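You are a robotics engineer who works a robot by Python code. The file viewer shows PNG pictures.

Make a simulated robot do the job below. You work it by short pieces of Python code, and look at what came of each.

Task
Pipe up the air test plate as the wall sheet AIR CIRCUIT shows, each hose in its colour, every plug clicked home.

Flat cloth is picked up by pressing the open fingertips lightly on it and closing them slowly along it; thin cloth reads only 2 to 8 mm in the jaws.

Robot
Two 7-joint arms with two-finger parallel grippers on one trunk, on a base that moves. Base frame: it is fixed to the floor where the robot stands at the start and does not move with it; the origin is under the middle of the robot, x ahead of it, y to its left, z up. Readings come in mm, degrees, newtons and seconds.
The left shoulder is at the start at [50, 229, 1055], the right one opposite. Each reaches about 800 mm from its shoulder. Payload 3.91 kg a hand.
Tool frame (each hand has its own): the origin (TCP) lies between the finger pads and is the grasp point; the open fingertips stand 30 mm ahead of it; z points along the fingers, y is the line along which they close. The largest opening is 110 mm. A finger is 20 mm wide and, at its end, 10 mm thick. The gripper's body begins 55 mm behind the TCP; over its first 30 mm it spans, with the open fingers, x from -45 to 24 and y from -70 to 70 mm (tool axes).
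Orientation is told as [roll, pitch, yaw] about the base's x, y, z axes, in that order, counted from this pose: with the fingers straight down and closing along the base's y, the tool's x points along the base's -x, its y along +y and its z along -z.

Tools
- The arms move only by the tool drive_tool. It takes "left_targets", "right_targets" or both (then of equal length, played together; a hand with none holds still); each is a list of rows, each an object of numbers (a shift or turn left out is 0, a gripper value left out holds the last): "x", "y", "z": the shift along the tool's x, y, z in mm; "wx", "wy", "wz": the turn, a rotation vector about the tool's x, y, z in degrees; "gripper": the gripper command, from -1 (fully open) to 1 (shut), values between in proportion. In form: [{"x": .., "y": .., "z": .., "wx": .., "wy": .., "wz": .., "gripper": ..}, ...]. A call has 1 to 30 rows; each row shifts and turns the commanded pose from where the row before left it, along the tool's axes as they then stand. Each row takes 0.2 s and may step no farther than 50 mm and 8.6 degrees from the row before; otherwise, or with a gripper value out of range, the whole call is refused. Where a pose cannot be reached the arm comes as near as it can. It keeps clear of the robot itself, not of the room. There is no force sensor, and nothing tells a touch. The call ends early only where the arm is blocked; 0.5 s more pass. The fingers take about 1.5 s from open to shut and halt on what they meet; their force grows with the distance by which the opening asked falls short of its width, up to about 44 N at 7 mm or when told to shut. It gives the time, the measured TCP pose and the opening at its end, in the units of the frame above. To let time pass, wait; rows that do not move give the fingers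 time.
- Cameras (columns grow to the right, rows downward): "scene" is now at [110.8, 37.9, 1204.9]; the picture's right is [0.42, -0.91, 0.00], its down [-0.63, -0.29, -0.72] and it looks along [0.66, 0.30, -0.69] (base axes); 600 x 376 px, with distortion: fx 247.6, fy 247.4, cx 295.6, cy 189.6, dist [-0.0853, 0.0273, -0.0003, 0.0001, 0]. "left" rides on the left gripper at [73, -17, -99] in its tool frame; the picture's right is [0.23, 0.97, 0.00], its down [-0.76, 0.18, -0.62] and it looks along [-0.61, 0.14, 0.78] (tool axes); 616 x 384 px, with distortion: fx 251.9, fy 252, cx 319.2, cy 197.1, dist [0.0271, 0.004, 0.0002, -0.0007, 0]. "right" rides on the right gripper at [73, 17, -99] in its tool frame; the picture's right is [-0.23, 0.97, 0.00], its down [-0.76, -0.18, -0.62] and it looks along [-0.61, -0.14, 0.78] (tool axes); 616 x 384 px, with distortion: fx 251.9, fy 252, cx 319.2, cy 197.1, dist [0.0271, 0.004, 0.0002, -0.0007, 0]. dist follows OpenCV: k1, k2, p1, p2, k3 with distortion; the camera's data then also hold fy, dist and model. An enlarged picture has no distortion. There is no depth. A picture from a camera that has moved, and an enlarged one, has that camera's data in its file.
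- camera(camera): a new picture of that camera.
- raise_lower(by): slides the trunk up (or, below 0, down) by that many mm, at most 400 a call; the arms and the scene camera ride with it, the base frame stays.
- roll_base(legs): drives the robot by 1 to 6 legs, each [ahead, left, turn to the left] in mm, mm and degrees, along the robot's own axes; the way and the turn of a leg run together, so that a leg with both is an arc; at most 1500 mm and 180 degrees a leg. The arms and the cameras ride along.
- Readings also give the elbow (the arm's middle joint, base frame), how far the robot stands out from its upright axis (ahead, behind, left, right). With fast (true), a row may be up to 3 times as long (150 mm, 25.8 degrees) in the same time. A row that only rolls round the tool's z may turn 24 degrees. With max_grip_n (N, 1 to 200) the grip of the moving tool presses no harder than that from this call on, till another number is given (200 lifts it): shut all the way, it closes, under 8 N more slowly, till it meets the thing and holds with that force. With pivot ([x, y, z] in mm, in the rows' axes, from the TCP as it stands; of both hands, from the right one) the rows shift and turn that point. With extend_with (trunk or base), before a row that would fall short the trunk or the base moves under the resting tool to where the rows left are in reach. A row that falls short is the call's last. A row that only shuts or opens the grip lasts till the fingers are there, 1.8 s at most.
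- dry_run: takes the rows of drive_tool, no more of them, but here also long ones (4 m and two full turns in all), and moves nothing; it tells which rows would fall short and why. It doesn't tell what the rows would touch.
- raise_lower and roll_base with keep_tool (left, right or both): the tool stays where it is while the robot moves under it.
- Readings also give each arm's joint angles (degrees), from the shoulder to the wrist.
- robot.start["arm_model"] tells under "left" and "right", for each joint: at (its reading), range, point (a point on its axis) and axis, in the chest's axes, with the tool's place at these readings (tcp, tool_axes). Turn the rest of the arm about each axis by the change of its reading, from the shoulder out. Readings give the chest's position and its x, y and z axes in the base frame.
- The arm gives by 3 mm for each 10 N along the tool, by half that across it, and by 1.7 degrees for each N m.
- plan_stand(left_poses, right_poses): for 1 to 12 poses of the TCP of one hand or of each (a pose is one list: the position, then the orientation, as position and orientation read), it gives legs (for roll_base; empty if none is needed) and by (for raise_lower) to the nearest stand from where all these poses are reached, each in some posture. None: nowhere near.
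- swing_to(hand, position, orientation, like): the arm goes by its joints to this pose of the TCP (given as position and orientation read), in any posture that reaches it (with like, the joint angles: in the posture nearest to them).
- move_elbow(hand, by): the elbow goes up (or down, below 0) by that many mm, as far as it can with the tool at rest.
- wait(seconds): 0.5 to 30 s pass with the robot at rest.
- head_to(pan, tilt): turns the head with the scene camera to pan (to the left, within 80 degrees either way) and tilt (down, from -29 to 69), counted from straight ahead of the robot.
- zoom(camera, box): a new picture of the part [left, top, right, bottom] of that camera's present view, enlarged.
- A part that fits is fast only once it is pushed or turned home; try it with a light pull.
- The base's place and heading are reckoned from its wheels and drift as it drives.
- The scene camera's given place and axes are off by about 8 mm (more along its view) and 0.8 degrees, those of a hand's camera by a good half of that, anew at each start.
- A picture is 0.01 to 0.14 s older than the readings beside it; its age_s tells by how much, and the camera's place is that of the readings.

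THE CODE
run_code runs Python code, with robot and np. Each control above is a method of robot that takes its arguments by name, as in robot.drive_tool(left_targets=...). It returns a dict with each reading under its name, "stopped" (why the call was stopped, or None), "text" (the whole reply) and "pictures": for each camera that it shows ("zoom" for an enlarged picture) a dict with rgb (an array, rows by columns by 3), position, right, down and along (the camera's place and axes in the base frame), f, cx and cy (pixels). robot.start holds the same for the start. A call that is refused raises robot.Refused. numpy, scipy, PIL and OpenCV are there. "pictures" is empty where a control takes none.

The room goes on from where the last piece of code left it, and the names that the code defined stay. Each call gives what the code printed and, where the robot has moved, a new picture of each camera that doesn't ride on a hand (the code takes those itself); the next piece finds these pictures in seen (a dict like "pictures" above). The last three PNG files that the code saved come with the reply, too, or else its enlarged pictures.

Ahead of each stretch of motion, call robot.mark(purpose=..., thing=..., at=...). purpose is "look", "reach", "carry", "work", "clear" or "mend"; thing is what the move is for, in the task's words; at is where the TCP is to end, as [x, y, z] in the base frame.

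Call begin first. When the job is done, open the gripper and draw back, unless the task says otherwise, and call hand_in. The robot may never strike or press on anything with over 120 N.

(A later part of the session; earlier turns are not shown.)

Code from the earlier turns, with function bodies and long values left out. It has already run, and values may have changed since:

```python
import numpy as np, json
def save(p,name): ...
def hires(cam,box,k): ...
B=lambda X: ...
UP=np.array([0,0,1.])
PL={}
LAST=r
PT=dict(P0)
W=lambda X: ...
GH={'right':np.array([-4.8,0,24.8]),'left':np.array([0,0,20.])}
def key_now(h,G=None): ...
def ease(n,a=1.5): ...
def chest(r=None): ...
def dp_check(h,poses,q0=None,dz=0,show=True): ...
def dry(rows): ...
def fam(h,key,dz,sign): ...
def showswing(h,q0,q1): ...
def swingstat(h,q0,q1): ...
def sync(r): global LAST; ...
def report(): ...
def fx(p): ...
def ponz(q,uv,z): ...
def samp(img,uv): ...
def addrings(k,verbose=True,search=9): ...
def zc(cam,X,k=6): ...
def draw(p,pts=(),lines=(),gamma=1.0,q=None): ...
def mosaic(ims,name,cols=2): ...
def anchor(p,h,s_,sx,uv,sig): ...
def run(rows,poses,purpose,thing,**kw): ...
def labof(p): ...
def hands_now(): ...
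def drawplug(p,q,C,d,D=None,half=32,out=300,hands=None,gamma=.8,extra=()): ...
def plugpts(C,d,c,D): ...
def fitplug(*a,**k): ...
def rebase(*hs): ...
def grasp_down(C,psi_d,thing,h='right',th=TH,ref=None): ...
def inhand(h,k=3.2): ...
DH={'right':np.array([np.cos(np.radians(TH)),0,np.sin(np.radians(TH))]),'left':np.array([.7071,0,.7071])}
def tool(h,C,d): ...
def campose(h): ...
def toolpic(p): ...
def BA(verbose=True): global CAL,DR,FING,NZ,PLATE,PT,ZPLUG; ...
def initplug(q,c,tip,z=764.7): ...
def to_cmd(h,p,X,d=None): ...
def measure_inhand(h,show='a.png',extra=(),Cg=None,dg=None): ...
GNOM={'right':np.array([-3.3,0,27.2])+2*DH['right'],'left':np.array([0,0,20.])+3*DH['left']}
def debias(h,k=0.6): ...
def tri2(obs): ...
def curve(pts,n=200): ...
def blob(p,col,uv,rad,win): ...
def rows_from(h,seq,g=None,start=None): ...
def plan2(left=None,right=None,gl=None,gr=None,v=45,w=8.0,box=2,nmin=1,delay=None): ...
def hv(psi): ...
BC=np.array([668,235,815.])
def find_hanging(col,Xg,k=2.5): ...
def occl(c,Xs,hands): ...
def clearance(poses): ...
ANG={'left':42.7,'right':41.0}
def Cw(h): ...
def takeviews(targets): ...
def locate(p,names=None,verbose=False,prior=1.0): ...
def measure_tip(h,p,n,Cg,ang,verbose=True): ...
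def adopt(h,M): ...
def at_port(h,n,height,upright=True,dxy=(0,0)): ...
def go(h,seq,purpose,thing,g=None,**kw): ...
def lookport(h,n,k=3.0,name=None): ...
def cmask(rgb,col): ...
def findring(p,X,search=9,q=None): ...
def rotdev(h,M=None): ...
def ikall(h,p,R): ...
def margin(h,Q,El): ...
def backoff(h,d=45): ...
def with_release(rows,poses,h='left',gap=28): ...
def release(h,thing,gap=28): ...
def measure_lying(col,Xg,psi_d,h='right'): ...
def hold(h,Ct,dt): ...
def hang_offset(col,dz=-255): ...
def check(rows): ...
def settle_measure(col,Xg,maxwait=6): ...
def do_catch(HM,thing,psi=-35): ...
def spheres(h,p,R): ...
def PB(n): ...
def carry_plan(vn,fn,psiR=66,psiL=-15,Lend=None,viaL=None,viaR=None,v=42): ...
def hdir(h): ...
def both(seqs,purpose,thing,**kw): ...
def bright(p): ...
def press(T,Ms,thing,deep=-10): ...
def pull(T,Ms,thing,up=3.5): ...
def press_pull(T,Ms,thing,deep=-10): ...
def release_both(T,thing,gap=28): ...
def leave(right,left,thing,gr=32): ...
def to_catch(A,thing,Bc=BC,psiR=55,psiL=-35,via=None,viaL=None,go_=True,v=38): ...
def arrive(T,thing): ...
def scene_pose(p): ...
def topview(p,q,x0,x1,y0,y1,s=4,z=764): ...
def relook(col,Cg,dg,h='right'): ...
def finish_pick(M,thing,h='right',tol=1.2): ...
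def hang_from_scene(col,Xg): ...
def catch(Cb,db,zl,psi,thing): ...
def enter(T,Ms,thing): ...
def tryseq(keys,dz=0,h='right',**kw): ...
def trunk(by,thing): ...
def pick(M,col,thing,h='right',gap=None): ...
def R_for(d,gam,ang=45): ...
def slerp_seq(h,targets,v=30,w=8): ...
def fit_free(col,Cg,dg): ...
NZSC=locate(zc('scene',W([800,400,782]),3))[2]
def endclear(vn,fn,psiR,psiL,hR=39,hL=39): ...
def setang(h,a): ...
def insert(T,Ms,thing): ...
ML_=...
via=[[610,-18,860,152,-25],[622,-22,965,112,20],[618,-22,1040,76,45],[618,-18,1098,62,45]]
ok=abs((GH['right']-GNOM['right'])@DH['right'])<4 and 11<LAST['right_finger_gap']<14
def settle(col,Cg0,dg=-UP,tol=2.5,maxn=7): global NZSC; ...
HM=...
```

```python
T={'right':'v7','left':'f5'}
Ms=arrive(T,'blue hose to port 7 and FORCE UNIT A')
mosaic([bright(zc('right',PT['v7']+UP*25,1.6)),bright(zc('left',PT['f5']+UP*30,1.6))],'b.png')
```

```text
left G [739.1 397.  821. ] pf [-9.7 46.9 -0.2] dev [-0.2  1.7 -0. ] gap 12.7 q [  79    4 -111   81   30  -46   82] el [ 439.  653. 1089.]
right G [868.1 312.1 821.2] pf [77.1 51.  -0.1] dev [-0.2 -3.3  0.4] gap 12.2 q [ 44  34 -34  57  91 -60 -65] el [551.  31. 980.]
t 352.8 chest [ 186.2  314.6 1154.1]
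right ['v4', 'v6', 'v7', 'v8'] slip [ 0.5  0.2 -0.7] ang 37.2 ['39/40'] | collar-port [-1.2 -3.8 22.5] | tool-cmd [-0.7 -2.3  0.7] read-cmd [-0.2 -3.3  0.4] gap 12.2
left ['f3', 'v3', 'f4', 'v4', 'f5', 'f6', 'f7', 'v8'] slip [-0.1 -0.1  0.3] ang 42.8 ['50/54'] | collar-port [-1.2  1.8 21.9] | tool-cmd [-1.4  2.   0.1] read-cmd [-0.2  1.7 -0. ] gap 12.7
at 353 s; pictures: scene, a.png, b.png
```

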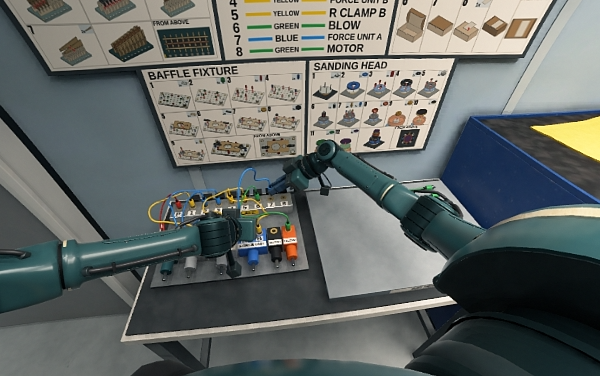

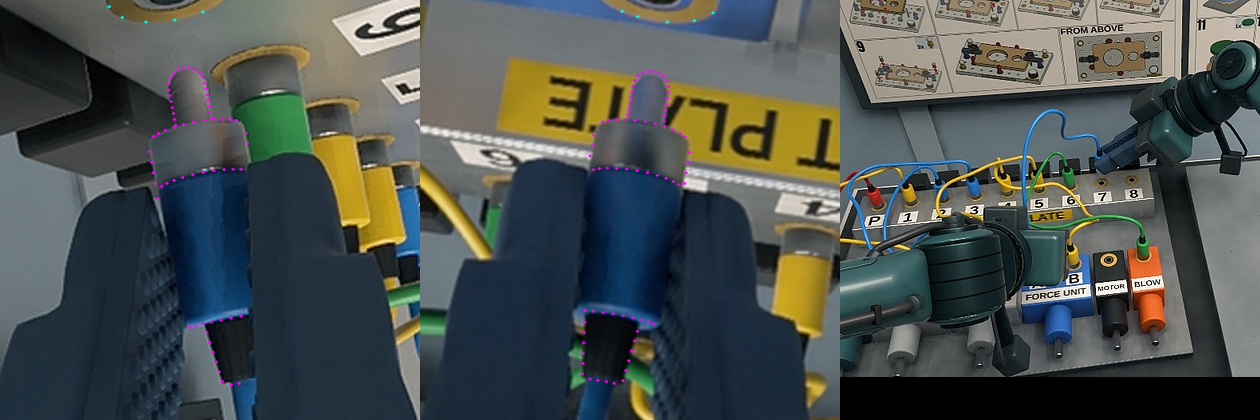

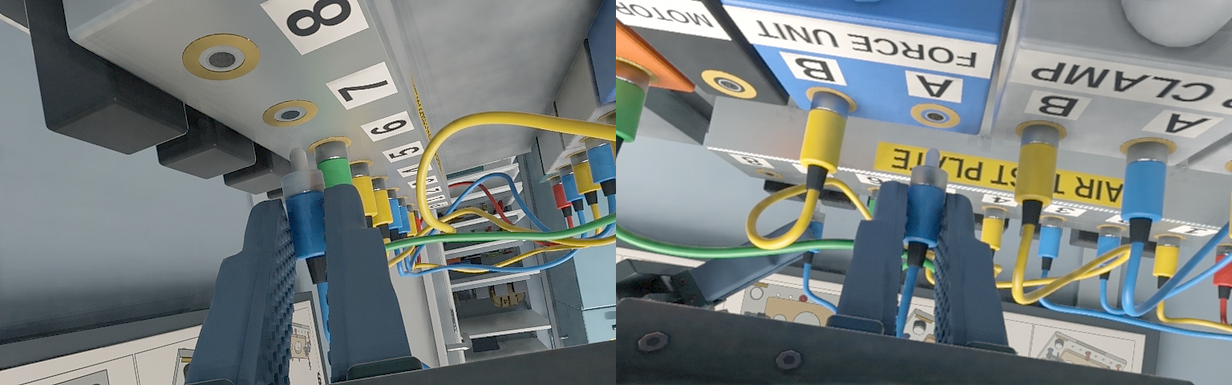

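```python
Ms=insert(T,Ms,'blue plugs in port 7 and FORCE UNIT A')
```

```text
right ['v4', 'v6', 'v7', 'v8'] slip [-0.1 -0.   0.2] ang 37.2 ['38/40'] | collar-port [ 1.  -0.6 10.3] | tool-cmd [ 1.4  0.4 -1.2] read-cmd [ 1.2  1.2 -1.6] gap 12.2
left ['f4', 'v4', 'f5', 'f6', 'f7', 'v8'] slip [ 0.1 -0.1 -0.2] ang 42.6 ['54/60'] | collar-port [-1.1 -0.4 12.1] | tool-cmd [ 0.6 -0.7  0.6] read-cmd [ 0.7 -3.   0.3] gap 12.7
right ['v7', 'v8'] slip [-0.  0. -0.] ang 37.1 ['39/41'] | collar-port [-0.6 -1.9  6.6] | tool-cmd [-0.3 -0.6  3.8] read-cmd [-0.2 -1.1  3.4] gap 12.2
left ['f4', 'f5', 'f6', 'f7', 'v8'] slip [0.2 0.1 0. ] ang 41.0 ['50/59'] | collar-port [-2.2  0.4  5.6] | tool-cmd [-0.4  0.1  2.2] read-cmd [ 1.  -1.   3.3] gap 12.7
right ['v7', 'v8'] slip [-0.5 -0.1  0.5] ang 37.8 ['40/42'] | collar-port [-0.  -0.5  0.2] | tool-cmd [-0.2 -0.6  9.6] read-cmd [-0.4 -0.9 10.2] gap 12.2
left ['f3', 'f4', 'f5', 'f6', 'f7'] slip [ 0.3  0.1 -0.1] ang 41.1 ['46/59'] | collar-port [-2.2  0.3  0.1] | tool-cmd [-1.1  0.1 10.1] read-cmd [-1.1 -0.2  9.9] gap 12.7
right ['v7', 'v8'] slip [-0.3 -0.1  0.2] ang 37.3 ['41/42'] | collar-port [-0.2 -1.   0.3] | tool-cmd [-0.4 -0.7 -4.3] read-cmd [ 1.1  0.  -3.7] gap 12.2
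left ['f4', 'f5', 'f6', 'f7'] slip [0.1 0.  0.1] ang 41.7 ['51/65'] | collar-port [-1.4  0.2  0.1] | tool-cmd [ 0.2 -0.1 -3.2] read-cmd [ 1.5 -1.  -3.1] gap 12.7
HOLDS [(array([0.1, 0.1, 0.1]), array([ 0.2,  0.1, -0. ])), (array([ 0.1,  0.1, -0.3]), array([ 0.2,  0.3, -0.1]))]
at 357 s; pictures: scene, a.png
```

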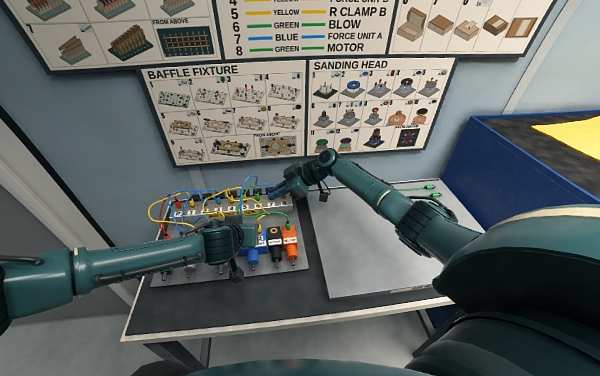

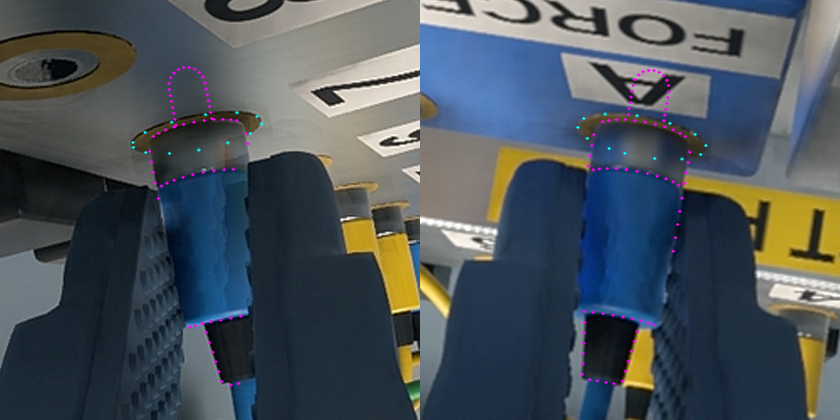

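```python
g1a=PL['g1a'][0]+[3,8,.5]; kR=key_now('right'); _G=GH['right'].copy(); GH['right']=GNOM['right'].copy()
way=[[*(kR[:3]-hv(kR[3])*35+[4,0,35]),kR[3],kR[4]],[830,100,880,82,15],[822,-130,860,86,-32],[*(g1a+[0,0,55]),87,-42]]
via=[[820,-235,860,84,-32],[820,-255,965,66,20],[818,-265,1040,52,45],[810,-255,1098,50,45]]
t=tryseq(way+[[*g1a,87,-42]]+via+[[645,185,1075,55,45],[835,180,930,78,50],[868,275,790,78,50]]); print(t); GH['right']=_G
if 'every row' in t[1]:
    release_both(T,'blue plugs')
    if leave(way,[backoff('left',60),[615,340,850,-28,45]],'green hose plug (port 8)',gr=32):
        ML_=measure_lying('green',W(g1a),-93); mosaic([ML_['im'],zc('scene',W([800,360,830]),5)['rgb']],'a.png',2)
```

```text
(52, 'right hand would fall short: row 12, 13, 14, 15, 16 (row 12: the arm is stretched; short by 22.0 mm and 15.0 degrees; another posture of the arm reaches the last pose; with extend_with the robot looks for a place from which the ro')
at 357 s; pictures: scene
```

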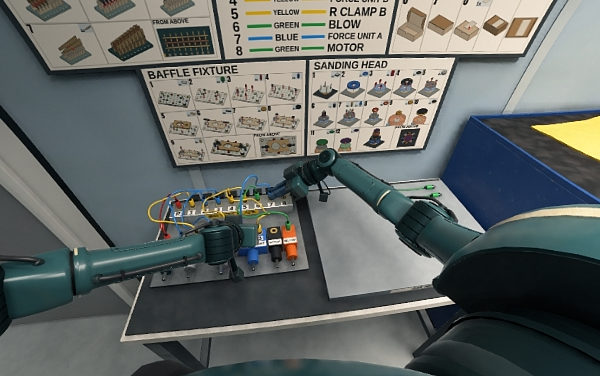

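```python
_G=GH['right'].copy(); GH['right']=GNOM['right'].copy()
via=[[810,-220,860,84,-32],[770,-165,960,68,18],[725,-105,1015,56,44],[705,-80,1050,55,45],[700,-70,1095,55,45]]
t=tryseq(way+[[*g1a,87,-42]]+via+[[645,185,1075,55,45],[835,180,930,78,50],[868,275,790,78,50]]); print(t); GH['right']=_G
if 'every row' in t[1]:
    release_both(T,'blue plugs')
    if leave(way,[backoff('left',60),[615,340,850,-28,45]],'green hose plug (port 8)',gr=32):
        ML_=measure_lying('green',W(g1a),-93); mosaic([ML_['im'],zc('scene',W([800,360,830]),5)['rgb']],'a.png',2)
```

```text
(47, 'every row is in reach')
hand clearance 131 (row 0), plug distance max 608
left G [614.8 338.5 849. ] pf [-27.9  45.3  -0.1] dev [-0.3 -1.4 -1. ] gap 43.8 q [  83   10 -113  109   27  -51   80] el [ 431.  687. 1107.]
right G [ 814.8 -233.4  817.5] pf [ 86.8 -41.9  -0.1] dev [-5.4 -1.7 -1.5] gap 32.3 q [ 54  60 -62  45  39 -82 -76] el [ 534.  -78. 1063.]
t 362.5 chest [ 186.9  315.4 1154.4]
plug [ 823.  -225.9  764.9] dir -91.7 rise 0.0 ['71/73'] [0.1 0.1 0.7 0.9 1.3] pic-cmd [-2.4 -0.4  0.3]
at 363 s; pictures: scene, a.png
```

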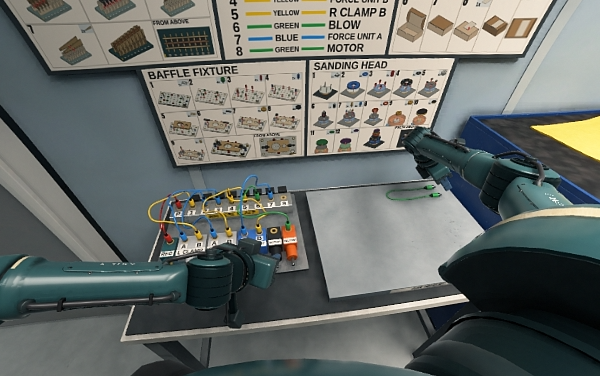

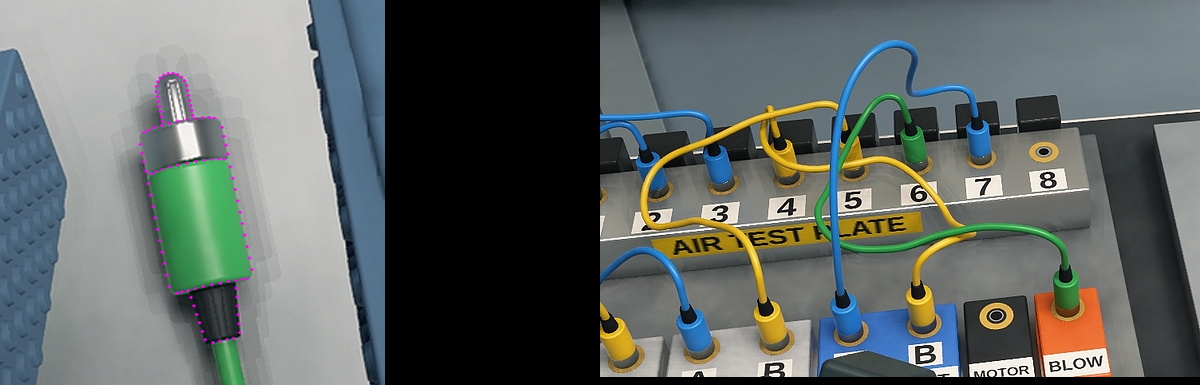

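```python
M2=pick(ML_,'green','green hose plug (port 8)')
ok=M2 is not None and abs((GH['right']-GNOM['right'])@DH['right'])<4 and 11<LAST['right_finger_gap']<14
print(ok,tryseq(via+[[648,185,1075,55,45],[835,180,930,78,50],[868,275,790,78,50]]))
```

```text
pick at [ 825.3 -225.7  764.3] 88.4
plug [ 823.9 -227.2  764.4] from grip point: along 0.8 up -0.4 side 2.0 yaw -0.3 ['72/76'] [0.1 0.2 0.6]
left G [614.9 337.9 850.5] pf [-27.8  45.3  -0.3] dev [ 0.  -1.3  0.9] gap 43.8 q [  83   10 -113  109   27  -51   80] el [ 431.  687. 1107.]
right G [ 824.8 -225.5  766. ] pf [ 88.3 -41.8   0. ] dev [-0.5  0.1  1.8] gap 12.2 q [ 53  51 -63  29  37 -73 -78] el [ 551.  -39. 1038.]
t 364.4 chest [ 185.2  316.3 1153.6]
right in hand [-1.9  0.1 28.1] along 1.1 up 0.3 angle 41.1 side -0.2 ['37/41'] [0.2 0.2 0.7 0.9 1.3]
True (31, 'every row is in reach')
at 364 s; pictures: scene, a.png
```

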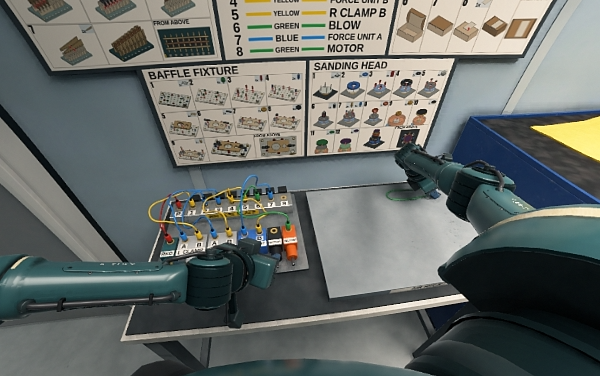

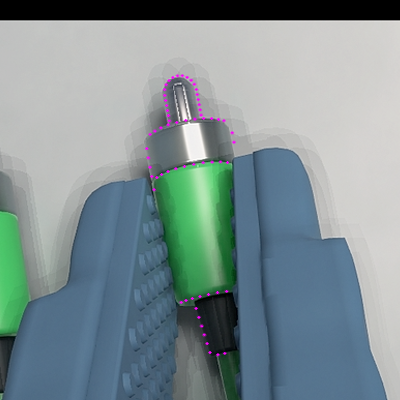

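```python
via=[[810,-220,860,84,-32],[780,-180,955,68,18],[745,-135,1005,57,44],[735,-122,1050,55,45],[730,-115,1098,55,45]]
if to_catch([645,185,1075],'green hose',via=via,v=32,Bc=BC+[-3,-8,3]):
    sync(robot.wait(seconds=2.0)); HM=settle('green',W(BC))
```

```text
hand clearance 161 (row 30), plug distance max 608
left G [620.6 258.  822.1] pf [-34.8  45.2   0. ] dev [ 0.6 -0.6 -0.9] gap 43.8 q [  80   -3 -114   96   28  -46   77] el [ 450.  617. 1090.]
right G [ 647.1  185.1 1072.1] pf [54.7 45.2  0. ] dev [ 2.   0.1 -3. ] gap 12.5 q [ 24 123 -23 137 123 -27 -12] el [ 356. -150. 1307.]
t 372.5 chest [ 186.5  316.1 1154.5]
374.9 [681.5 210.2 828.2] [ -2.4  -6.2 -99.8] ['68/77', '61/76']
375.4 [681.4 210.2 828.2] [ -2.4  -6.2 -99.8] ['67/77', '61/76']
at 375 s; pictures: scene, a.png
```

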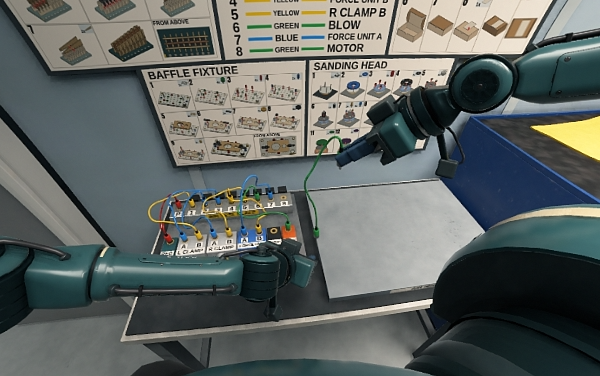

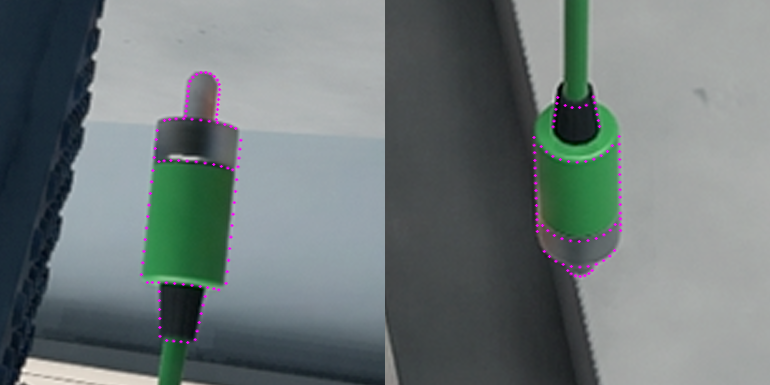

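```python
do_catch(HM,'green hose, second plug')
setang('right',40); setang('left',max(ANG['left'],41.5))
rows,poses=carry_plan('v8','f7',72,-12,viaL=[[668,255,855,-28,45],[675,308,845,-15,48],[705,315,828,-12,48]],viaR=[[710,175,1065,60,46],[805,195,995,70,49],[854,243,890,72,50]])
```

```text
catch at [681.1 209.2 828.8] tilt 0.8 ahead 78
left G [681.1 209.1 829.7] pf [-35.1  45.8  -0.4] dev [0.1 0.1 0.8] gap 12.7 q [  80  -15 -114   76   40  -38   68] el [ 461.  556. 1093.]
right G [ 647.3  185.1 1072.3] pf [54.7 45.2  0. ] dev [ 2.2  0.1 -2.8] gap 12.5 q [ 24 123 -23 137 123 -27 -12] el [ 356. -150. 1307.]
t 377.3 chest [ 185.5  314.9 1154.5]
left in hand [ 2.2 -0.1 22.6] along 0.4 up -0.3 angle 41.8 side -0.0 ['49/52'] [0.8 0.2 0.3 1.4 0.6]
right in hand [-1.9  0.1 28.2] along 0.1 up -0.1 angle 39.1 side 0.1 ['39/43'] [0.4 0.7 0.3 0.4 1.5]
hand clearance 86 (row 11), plug distance max 243 True
at 377 s; pictures: scene, a.png
```

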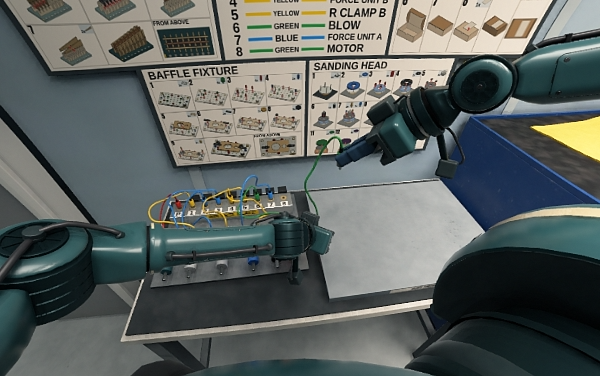

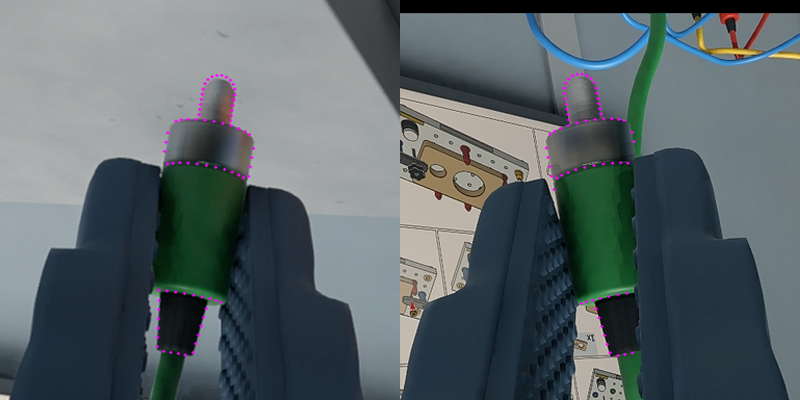

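```python
T={'right':'v8','left':'f7'}
Ms=arrive(T,'green hose to port 8 and MOTOR')
mosaic([bright(zc('right',PT['v8']+UP*25,1.6)),bright(zc('left',PT['f7']+UP*30,1.6))],'b.png')
```

```text
left G [738.9 314.4 821.8] pf [-12.4  47.9   0.4] dev [-0.5 -1.   0.9] gap 12.7 q [  78   -8 -112   74   30  -49   83] el [ 453.  590. 1083.]
right G [869.9 277.4 823.1] pf [71.7 50.3  0.1] dev [1.4 1.8 2. ] gap 12.5 q [ 40  38 -32  63  90 -58 -59] el [542.   2. 975.]
t 380.6 chest [ 185.6  314.9 1154.3]
right ['v4', 'v7', 'v8'] slip [ 0.1  0.1 -0.2] ang 39.0 ['38/40'] | collar-port [ 0.2  2.5 22.3] | tool-cmd [0.3 2.9 0.2] read-cmd [1.4 1.8 2. ] gap 12.5
left ['v4', 'f5', 'v5', 'f6', 'f7', 'f8'] slip [-0.1 -0.1  0.3] ang 41.2 ['48/54'] | collar-port [-0.9  0.7 22.5] | tool-cmd [-0.8  0.6  0.7] read-cmd [-0.5 -1.   0.9] gap 12.7
at 381 s; pictures: scene, a.png, b.png
```

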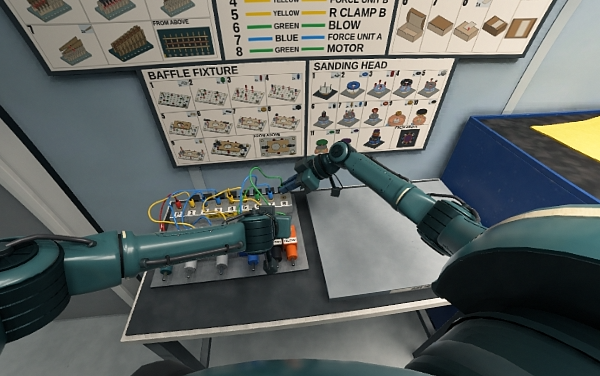

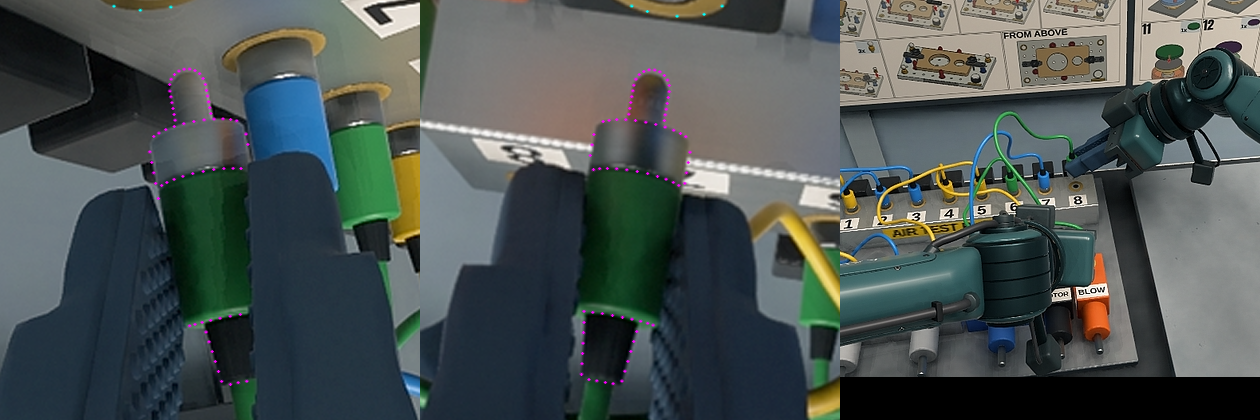

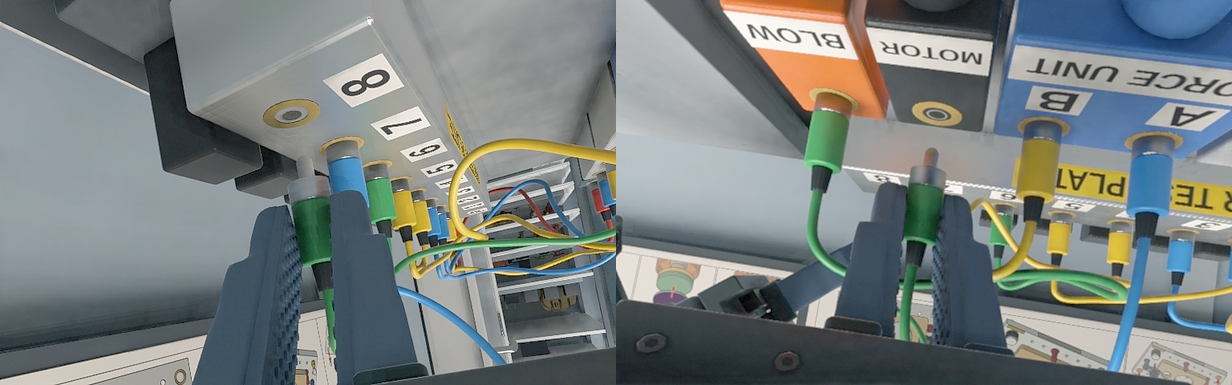

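```python
Ms=insert(T,Ms,'green plugs in port 8 and MOTOR')
```

```text
right ['v7', 'v8'] slip [-0.  0.  0.] ang 39.0 ['38/41'] | collar-port [-0.4 -2.7 12.8] | tool-cmd [-0.1 -1.5  1.3] read-cmd [ 1.2 -1.6  0.5] gap 12.5
left ['f6', 'f7', 'f8'] slip [-0.2  0.   0.3] ang 41.0 ['48/54'] | collar-port [ 0.1  0.2 11.2] | tool-cmd [ 0.9  0.  -0.3] read-cmd [ 0.7 -0.5 -0.9] gap 12.7
right ['v7', 'v8'] slip [ 0.1  0.1 -0.3] ang 39.0 ['37/41'] | collar-port [-0.7 -1.8  6.1] | tool-cmd [-0.3 -0.2  3.3] read-cmd [ 1.  -0.8  3.1] gap 12.4
left ['f6', 'v6', 'f7', 'f8'] slip [-0.1  0.   0.1] ang 41.2 ['48/54'] | collar-port [-1.1  0.4  6.3] | tool-cmd [-0.2  0.3  2.7] read-cmd [-0.7 -0.9  2.9] gap 12.7
right ['v8'] slip [-0.4 -0.1  0.2] ang 39.5 ['42/43'] | collar-port [-0.1 -0.4  0.2] | tool-cmd [-0.2 -0.1  9.8] read-cmd [ 0.1 -0.4  9.8] gap 12.4
left ['f6', 'f7', 'f8'] slip [-0.5  0.1  0.6] ang 41.3 ['48/54'] | collar-port [-0.4  0.1  0.3] | tool-cmd [-2.1  0.3 10.1] read-cmd [-2.9 -1.3 10.2] gap 12.7
right ['v8'] slip [-0.2  0.  -0. ] ang 39.3 ['41/43'] | collar-port [-0.2 -0.9  0.4] | tool-cmd [ 0.2 -0.5 -4.1] read-cmd [ 0.4 -0.1 -3.6] gap 12.4
left ['f6', 'f7', 'f8'] slip [-0.3  0.   0.3] ang 41.1 ['49/53'] | collar-port [-0.8  0.2  0.3] | tool-cmd [-0.6  0.2 -3.2] read-cmd [-0.1 -0.2 -3.6] gap 12.7
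HOLDS [(array([-0.4,  0.4, -0.1]), array([-0.4,  0.5, -0.1])), (array([ 0.1,  0.2, -0.1]), array([ 0.2,  0.2, -0.1]))]
at 385 s; pictures: scene, a.png
```

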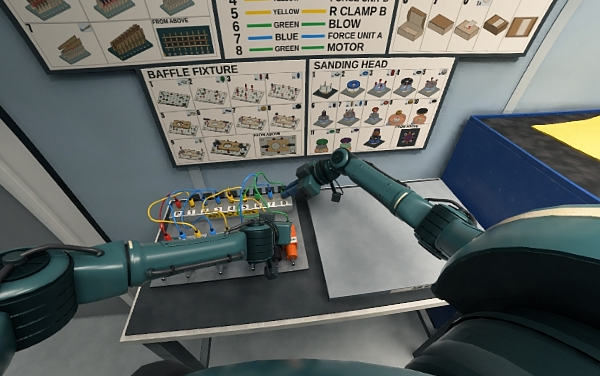

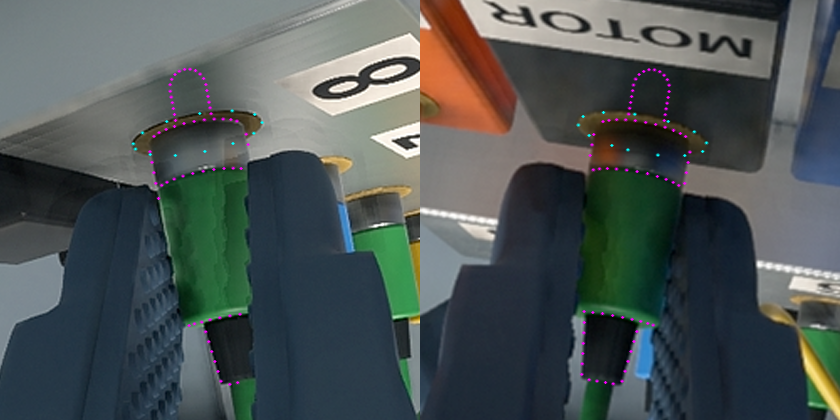

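```python
report()
a=robot.camera(camera='left')['pictures']['left']['rgb']; b=robot.camera(camera='right')['pictures']['right']['rgb']
from PIL import Image
Image.fromarray(np.vstack([a,b])).resize((924,1152),Image.LANCZOS).save('a.png')
```

```text
left G [738.8 315.2 798.8] pf [-11.9  48.6  -0.3] dev [-0.1 -0.2 -3.6] gap 12.7 q [  75   -8 -113   72   26  -47   85] el [ 450.  590. 1065.]
right G [868.4 275.  799.8] pf [71.8 50.6  0.3] dev [ 0.4 -0.1 -3.6] gap 12.4 q [ 39  37 -31  60  90 -57 -63] el [534.   8. 968.]
t 384.6 chest [ 187.9  315.4 1154.2]
at 385 s; pictures: a.png
```

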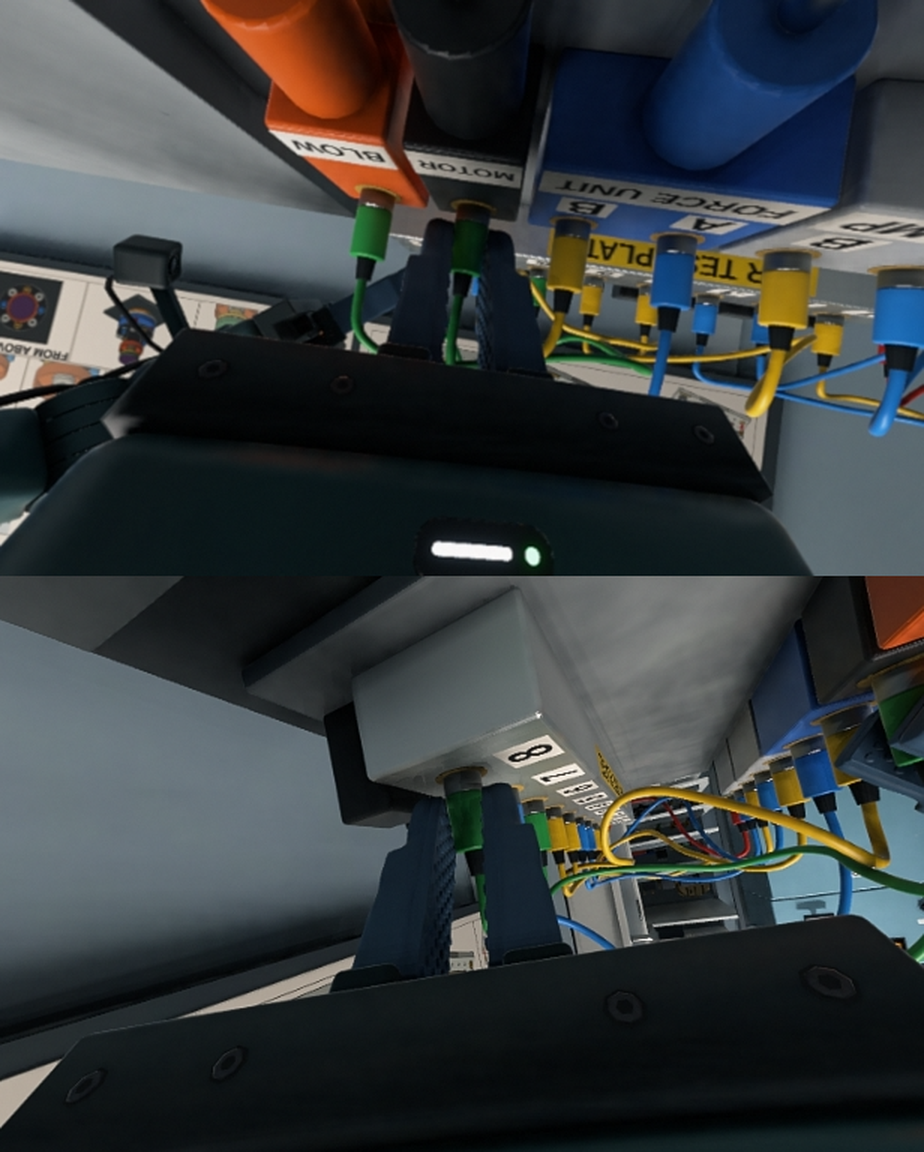

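```python
release_both(T,'green plugs')
report()
rows,poses=plan2(right=[backoff('right',60),[760,80,930,70,40]],left=[backoff('left',60),[570,520,930,-20,45]],gr=(60,.5),gl=(60,.6),box=2)
print(check(rows),clearance(poses),len(rows['left_targets']))
for h in poses:
    print(h); print(np.round([B(p) for p,R in poses[h]]), [round(r.get('gripper',9),2) for r in rows[h+'_targets']])
a=robot.camera(camera='left')['pictures']['left']['rgb']; b=robot.camera(camera='right')['pictures']['right']['rgb']
Image.fromarray(np.vstack([a,b])).resize((924,1152),Image.LANCZOS).save('a.png')
z=zc('scene',W([790,340,820]),4)
```

```text
left G [738.3 315.3 799.8] pf [-12.   49.   -0.3] dev [ 0.1 -0.4 -0.3] gap 27.7 q [  74   -8 -113   72   26  -47   86] el [ 447.  587. 1065.]
right G [869.9 275.4 801. ] pf [71.6 51.   0.3] dev [ 1.6 -0.1 -0.6] gap 28.3 q [ 39  37 -31  59  91 -57 -64] el [537.  11. 969.]
t 386.2 chest [ 186.8  314.6 1153.4]
True hand clearance 103 (row 0), plug distance max 479 9
left
[[708. 321. 828.]
 [677. 330. 852.]
 [649. 347. 873.]
 [625. 371. 892.]
 [605. 401. 908.]
 [588. 434. 922.]
 [574. 470. 933.]
 [562. 506. 943.]
 [557. 525. 947.]] [9, 9, 9, 9, 9, -0.09, -0.09, -0.09, -0.09]
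right
[[858. 241. 827.]
 [849. 217. 846.]
 [839. 192. 864.]
 [826. 167. 881.]
 [812. 143. 898.]
 [797. 119. 913.]
 [780.  96. 928.]
 [762.  73. 942.]
 [753.  61. 949.]] [9, 9, 9, 9, -0.09, -0.09, -0.09, -0.09, -0.09]
at 386 s; pictures: scene, a.png
```

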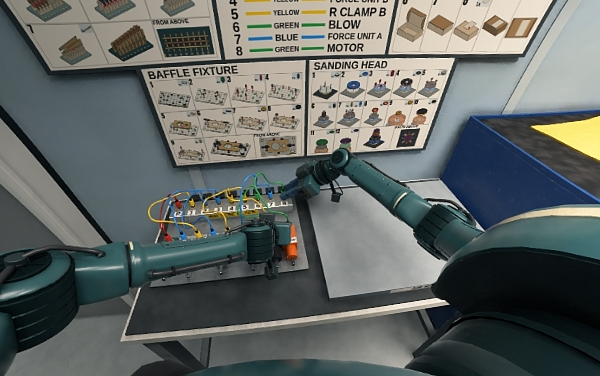

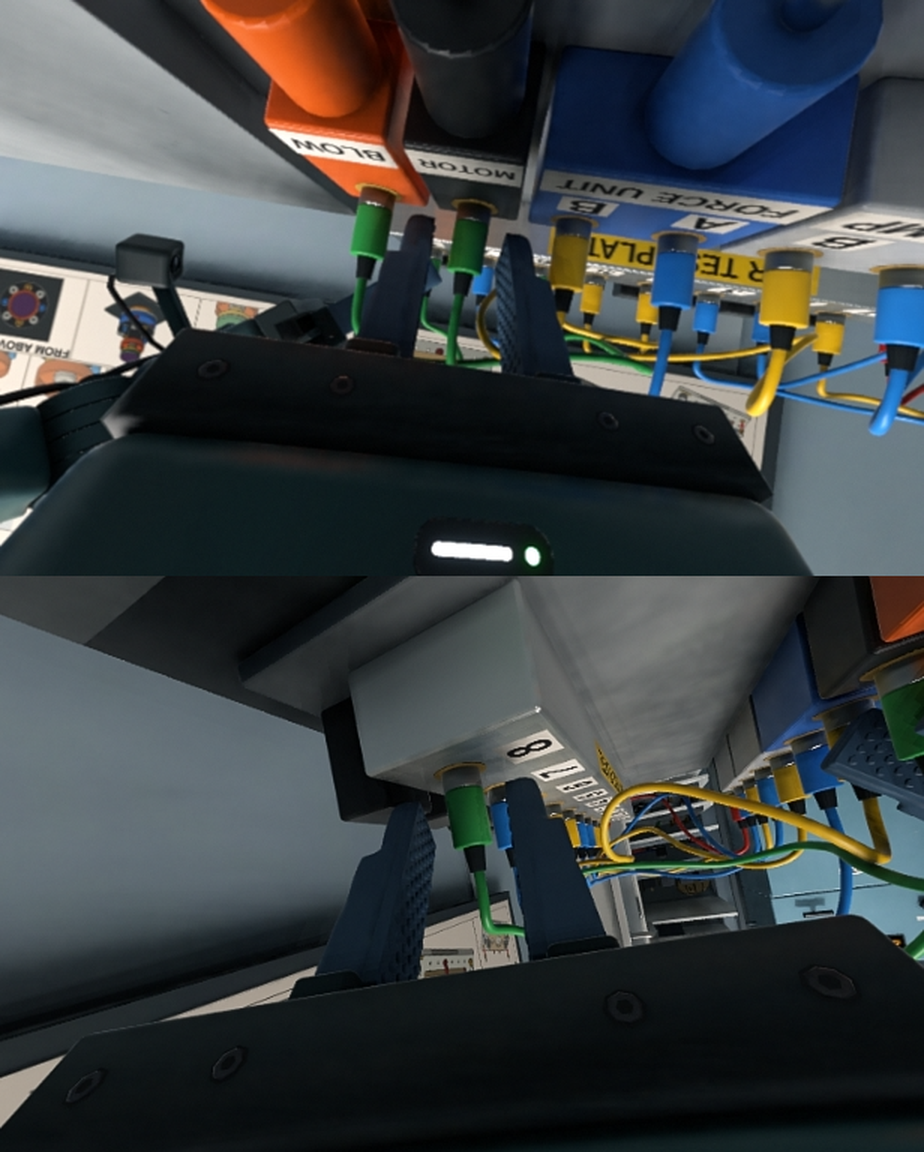

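```python
z=zc('scene',W([790,320,820]),5)
z=z['rgb'] if isinstance(z,dict) else z
Image.fromarray(z).resize((1200,752),Image.LANCZOS).save('a.png')
print(B(seen['scene']['position']))
rows,poses=plan2(right=[backoff('right',60),[790,110,910,70,45]],left=[backoff('left',60),[600,420,910,-20,45],[560,600,930,-25,45]],gr=(60,.5),gl=(60,.6),box=2)
print(check(rows),clearance(poses),len(rows['left_targets']))
for h in poses:
    print(h); print(np.round([B(p) for p,R in poses[h]]), [round(r.get('gripper',9),2) for r in rows[h+'_targets']])
```

```text
[ 304.3  312.6 1306.1]
True hand clearance 100 (row 0), plug distance max 542 11
left
[[707. 322. 828.]
 [677. 330. 852.]
 [648. 346. 876.]
 [624. 369. 897.]
 [602. 398. 915.]
 [585. 431. 928.]
 [571. 468. 936.]
 [560. 507. 941.]
 [552. 546. 945.]
 [548. 586. 947.]
 [547. 606. 947.]] [9, 9, 9, 9, 9, 9, -0.09, -0.09, -0.09, -0.09, -0.09]
right
[[859. 245. 823.]
 [854. 229. 836.]
 [848. 213. 849.]
 [841. 196. 861.]
 [834. 180. 872.]
 [826. 163. 883.]
 [817. 147. 894.]
 [808. 131. 904.]
 [798. 114. 914.]
 [788.  98. 923.]
 [783.  90. 927.]] [9, 9, 9, 9, 9, -0.09, -0.09, -0.09, -0.09, -0.09, -0.09]
at 386 s; pictures: scene, a.png
```

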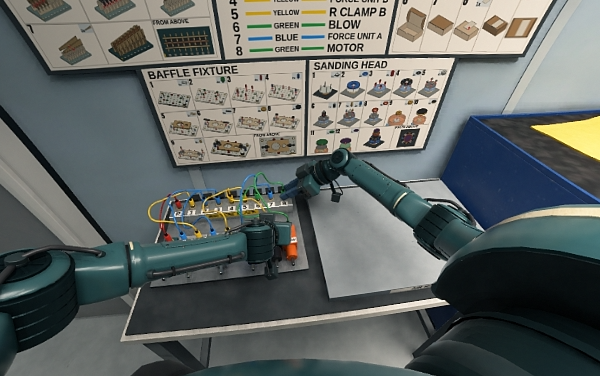

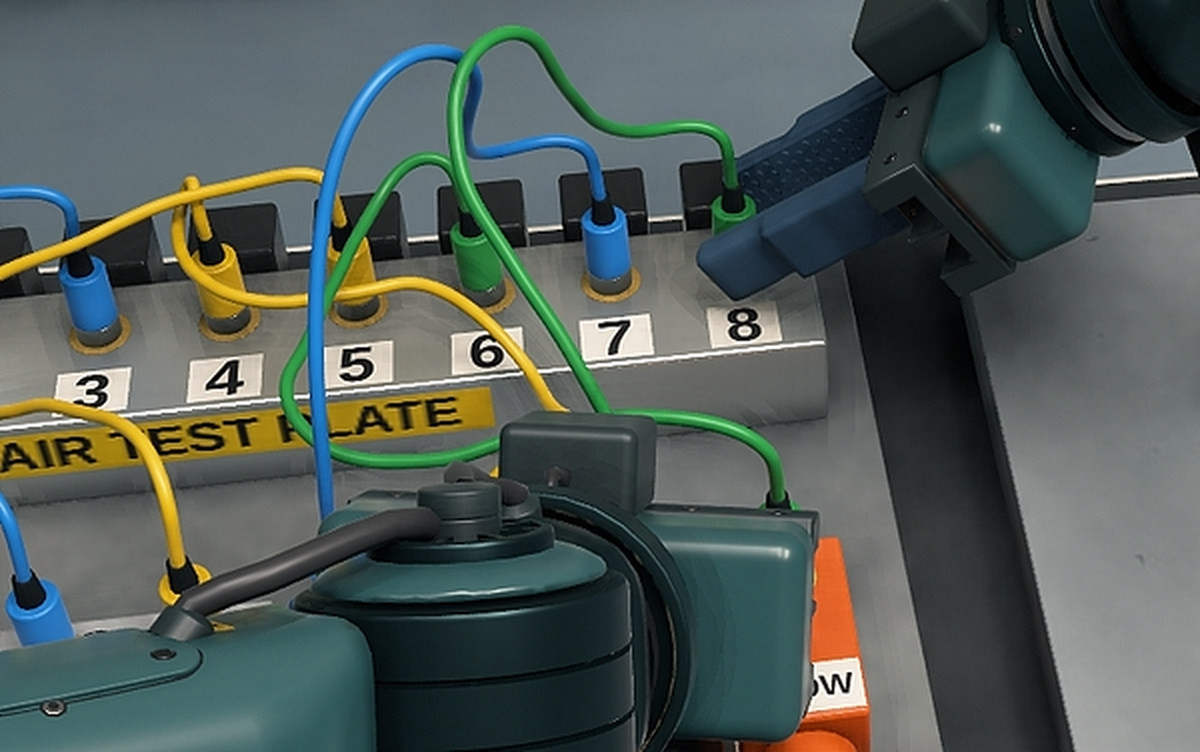

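```python
ok=run(rows,poses,'clear','air test plate'); print(ok); report()
z=zc('scene',W([800,435,810]),3)
z=z['rgb'] if isinstance(z,dict) else z
Image.fromarray(z).resize((1400,877),Image.LANCZOS).save('a.png')
```

```text
True
left G [558.7 599.4 927.7] pf [-24.5  45.5  -0.4] dev [-1.5 -0.5 -2.4] gap 59.5 q [ 108   60 -127  128   51  -28   45] el [ 215.  848. 1194.]
right G [792.  110.4 911.3] pf [69.9 44.8  0.1] dev [2.1 0.5 1.4] gap 60.3 q [ 17  71 -15  89 107 -62 -54] el [ 458. -139. 1062.]
t 389.0 chest [ 186.7  314.5 1153.1]
at 389 s; pictures: scene, a.png
```

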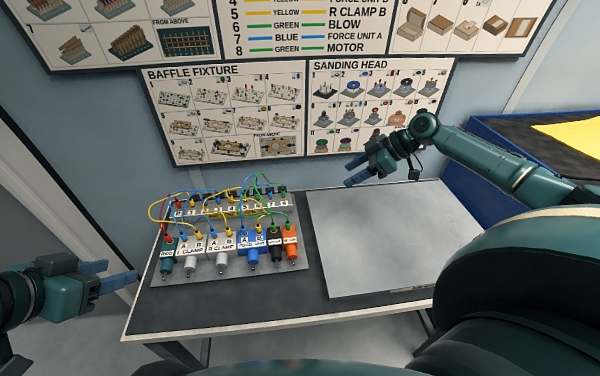

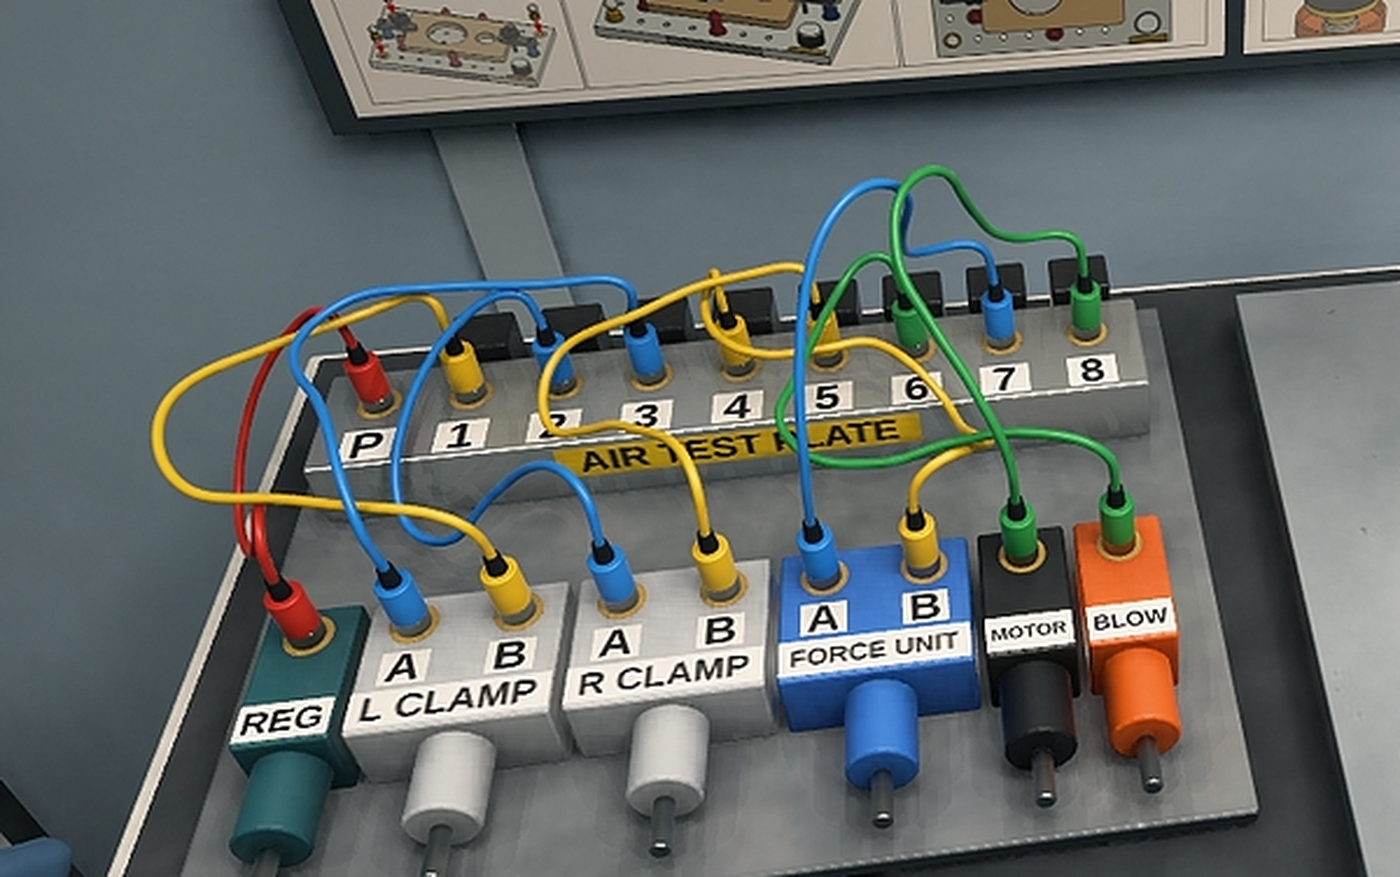

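```python
H_=hires('scene',[140,165,315,275],6)
im=Image.fromarray(H_['rgb']); im=im.resize((int(im.width*1.4),int(im.height*1.4)),Image.LANCZOS); im.save('a.png'); print(im.size)
a=robot.camera(camera='left')['pictures']['left']['rgb']; b=robot.camera(camera='right')['pictures']['right']['rgb']
Image.fromarray(np.vstack([a,b])).resize((924,1152),Image.LANCZOS).save('b.png')
import glob,os
print(sorted(glob.glob('*.png')))
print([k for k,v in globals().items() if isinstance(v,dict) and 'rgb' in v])
Image.fromarray(robot.start['pictures']['scene']['rgb']).resize((1200,752),Image.LANCZOS).save('c.png')
```

```text
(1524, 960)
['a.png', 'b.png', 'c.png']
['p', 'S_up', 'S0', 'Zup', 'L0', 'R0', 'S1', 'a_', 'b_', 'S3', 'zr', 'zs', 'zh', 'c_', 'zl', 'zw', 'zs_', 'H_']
at 389 s; pictures: a.png, b.png, c.png
```

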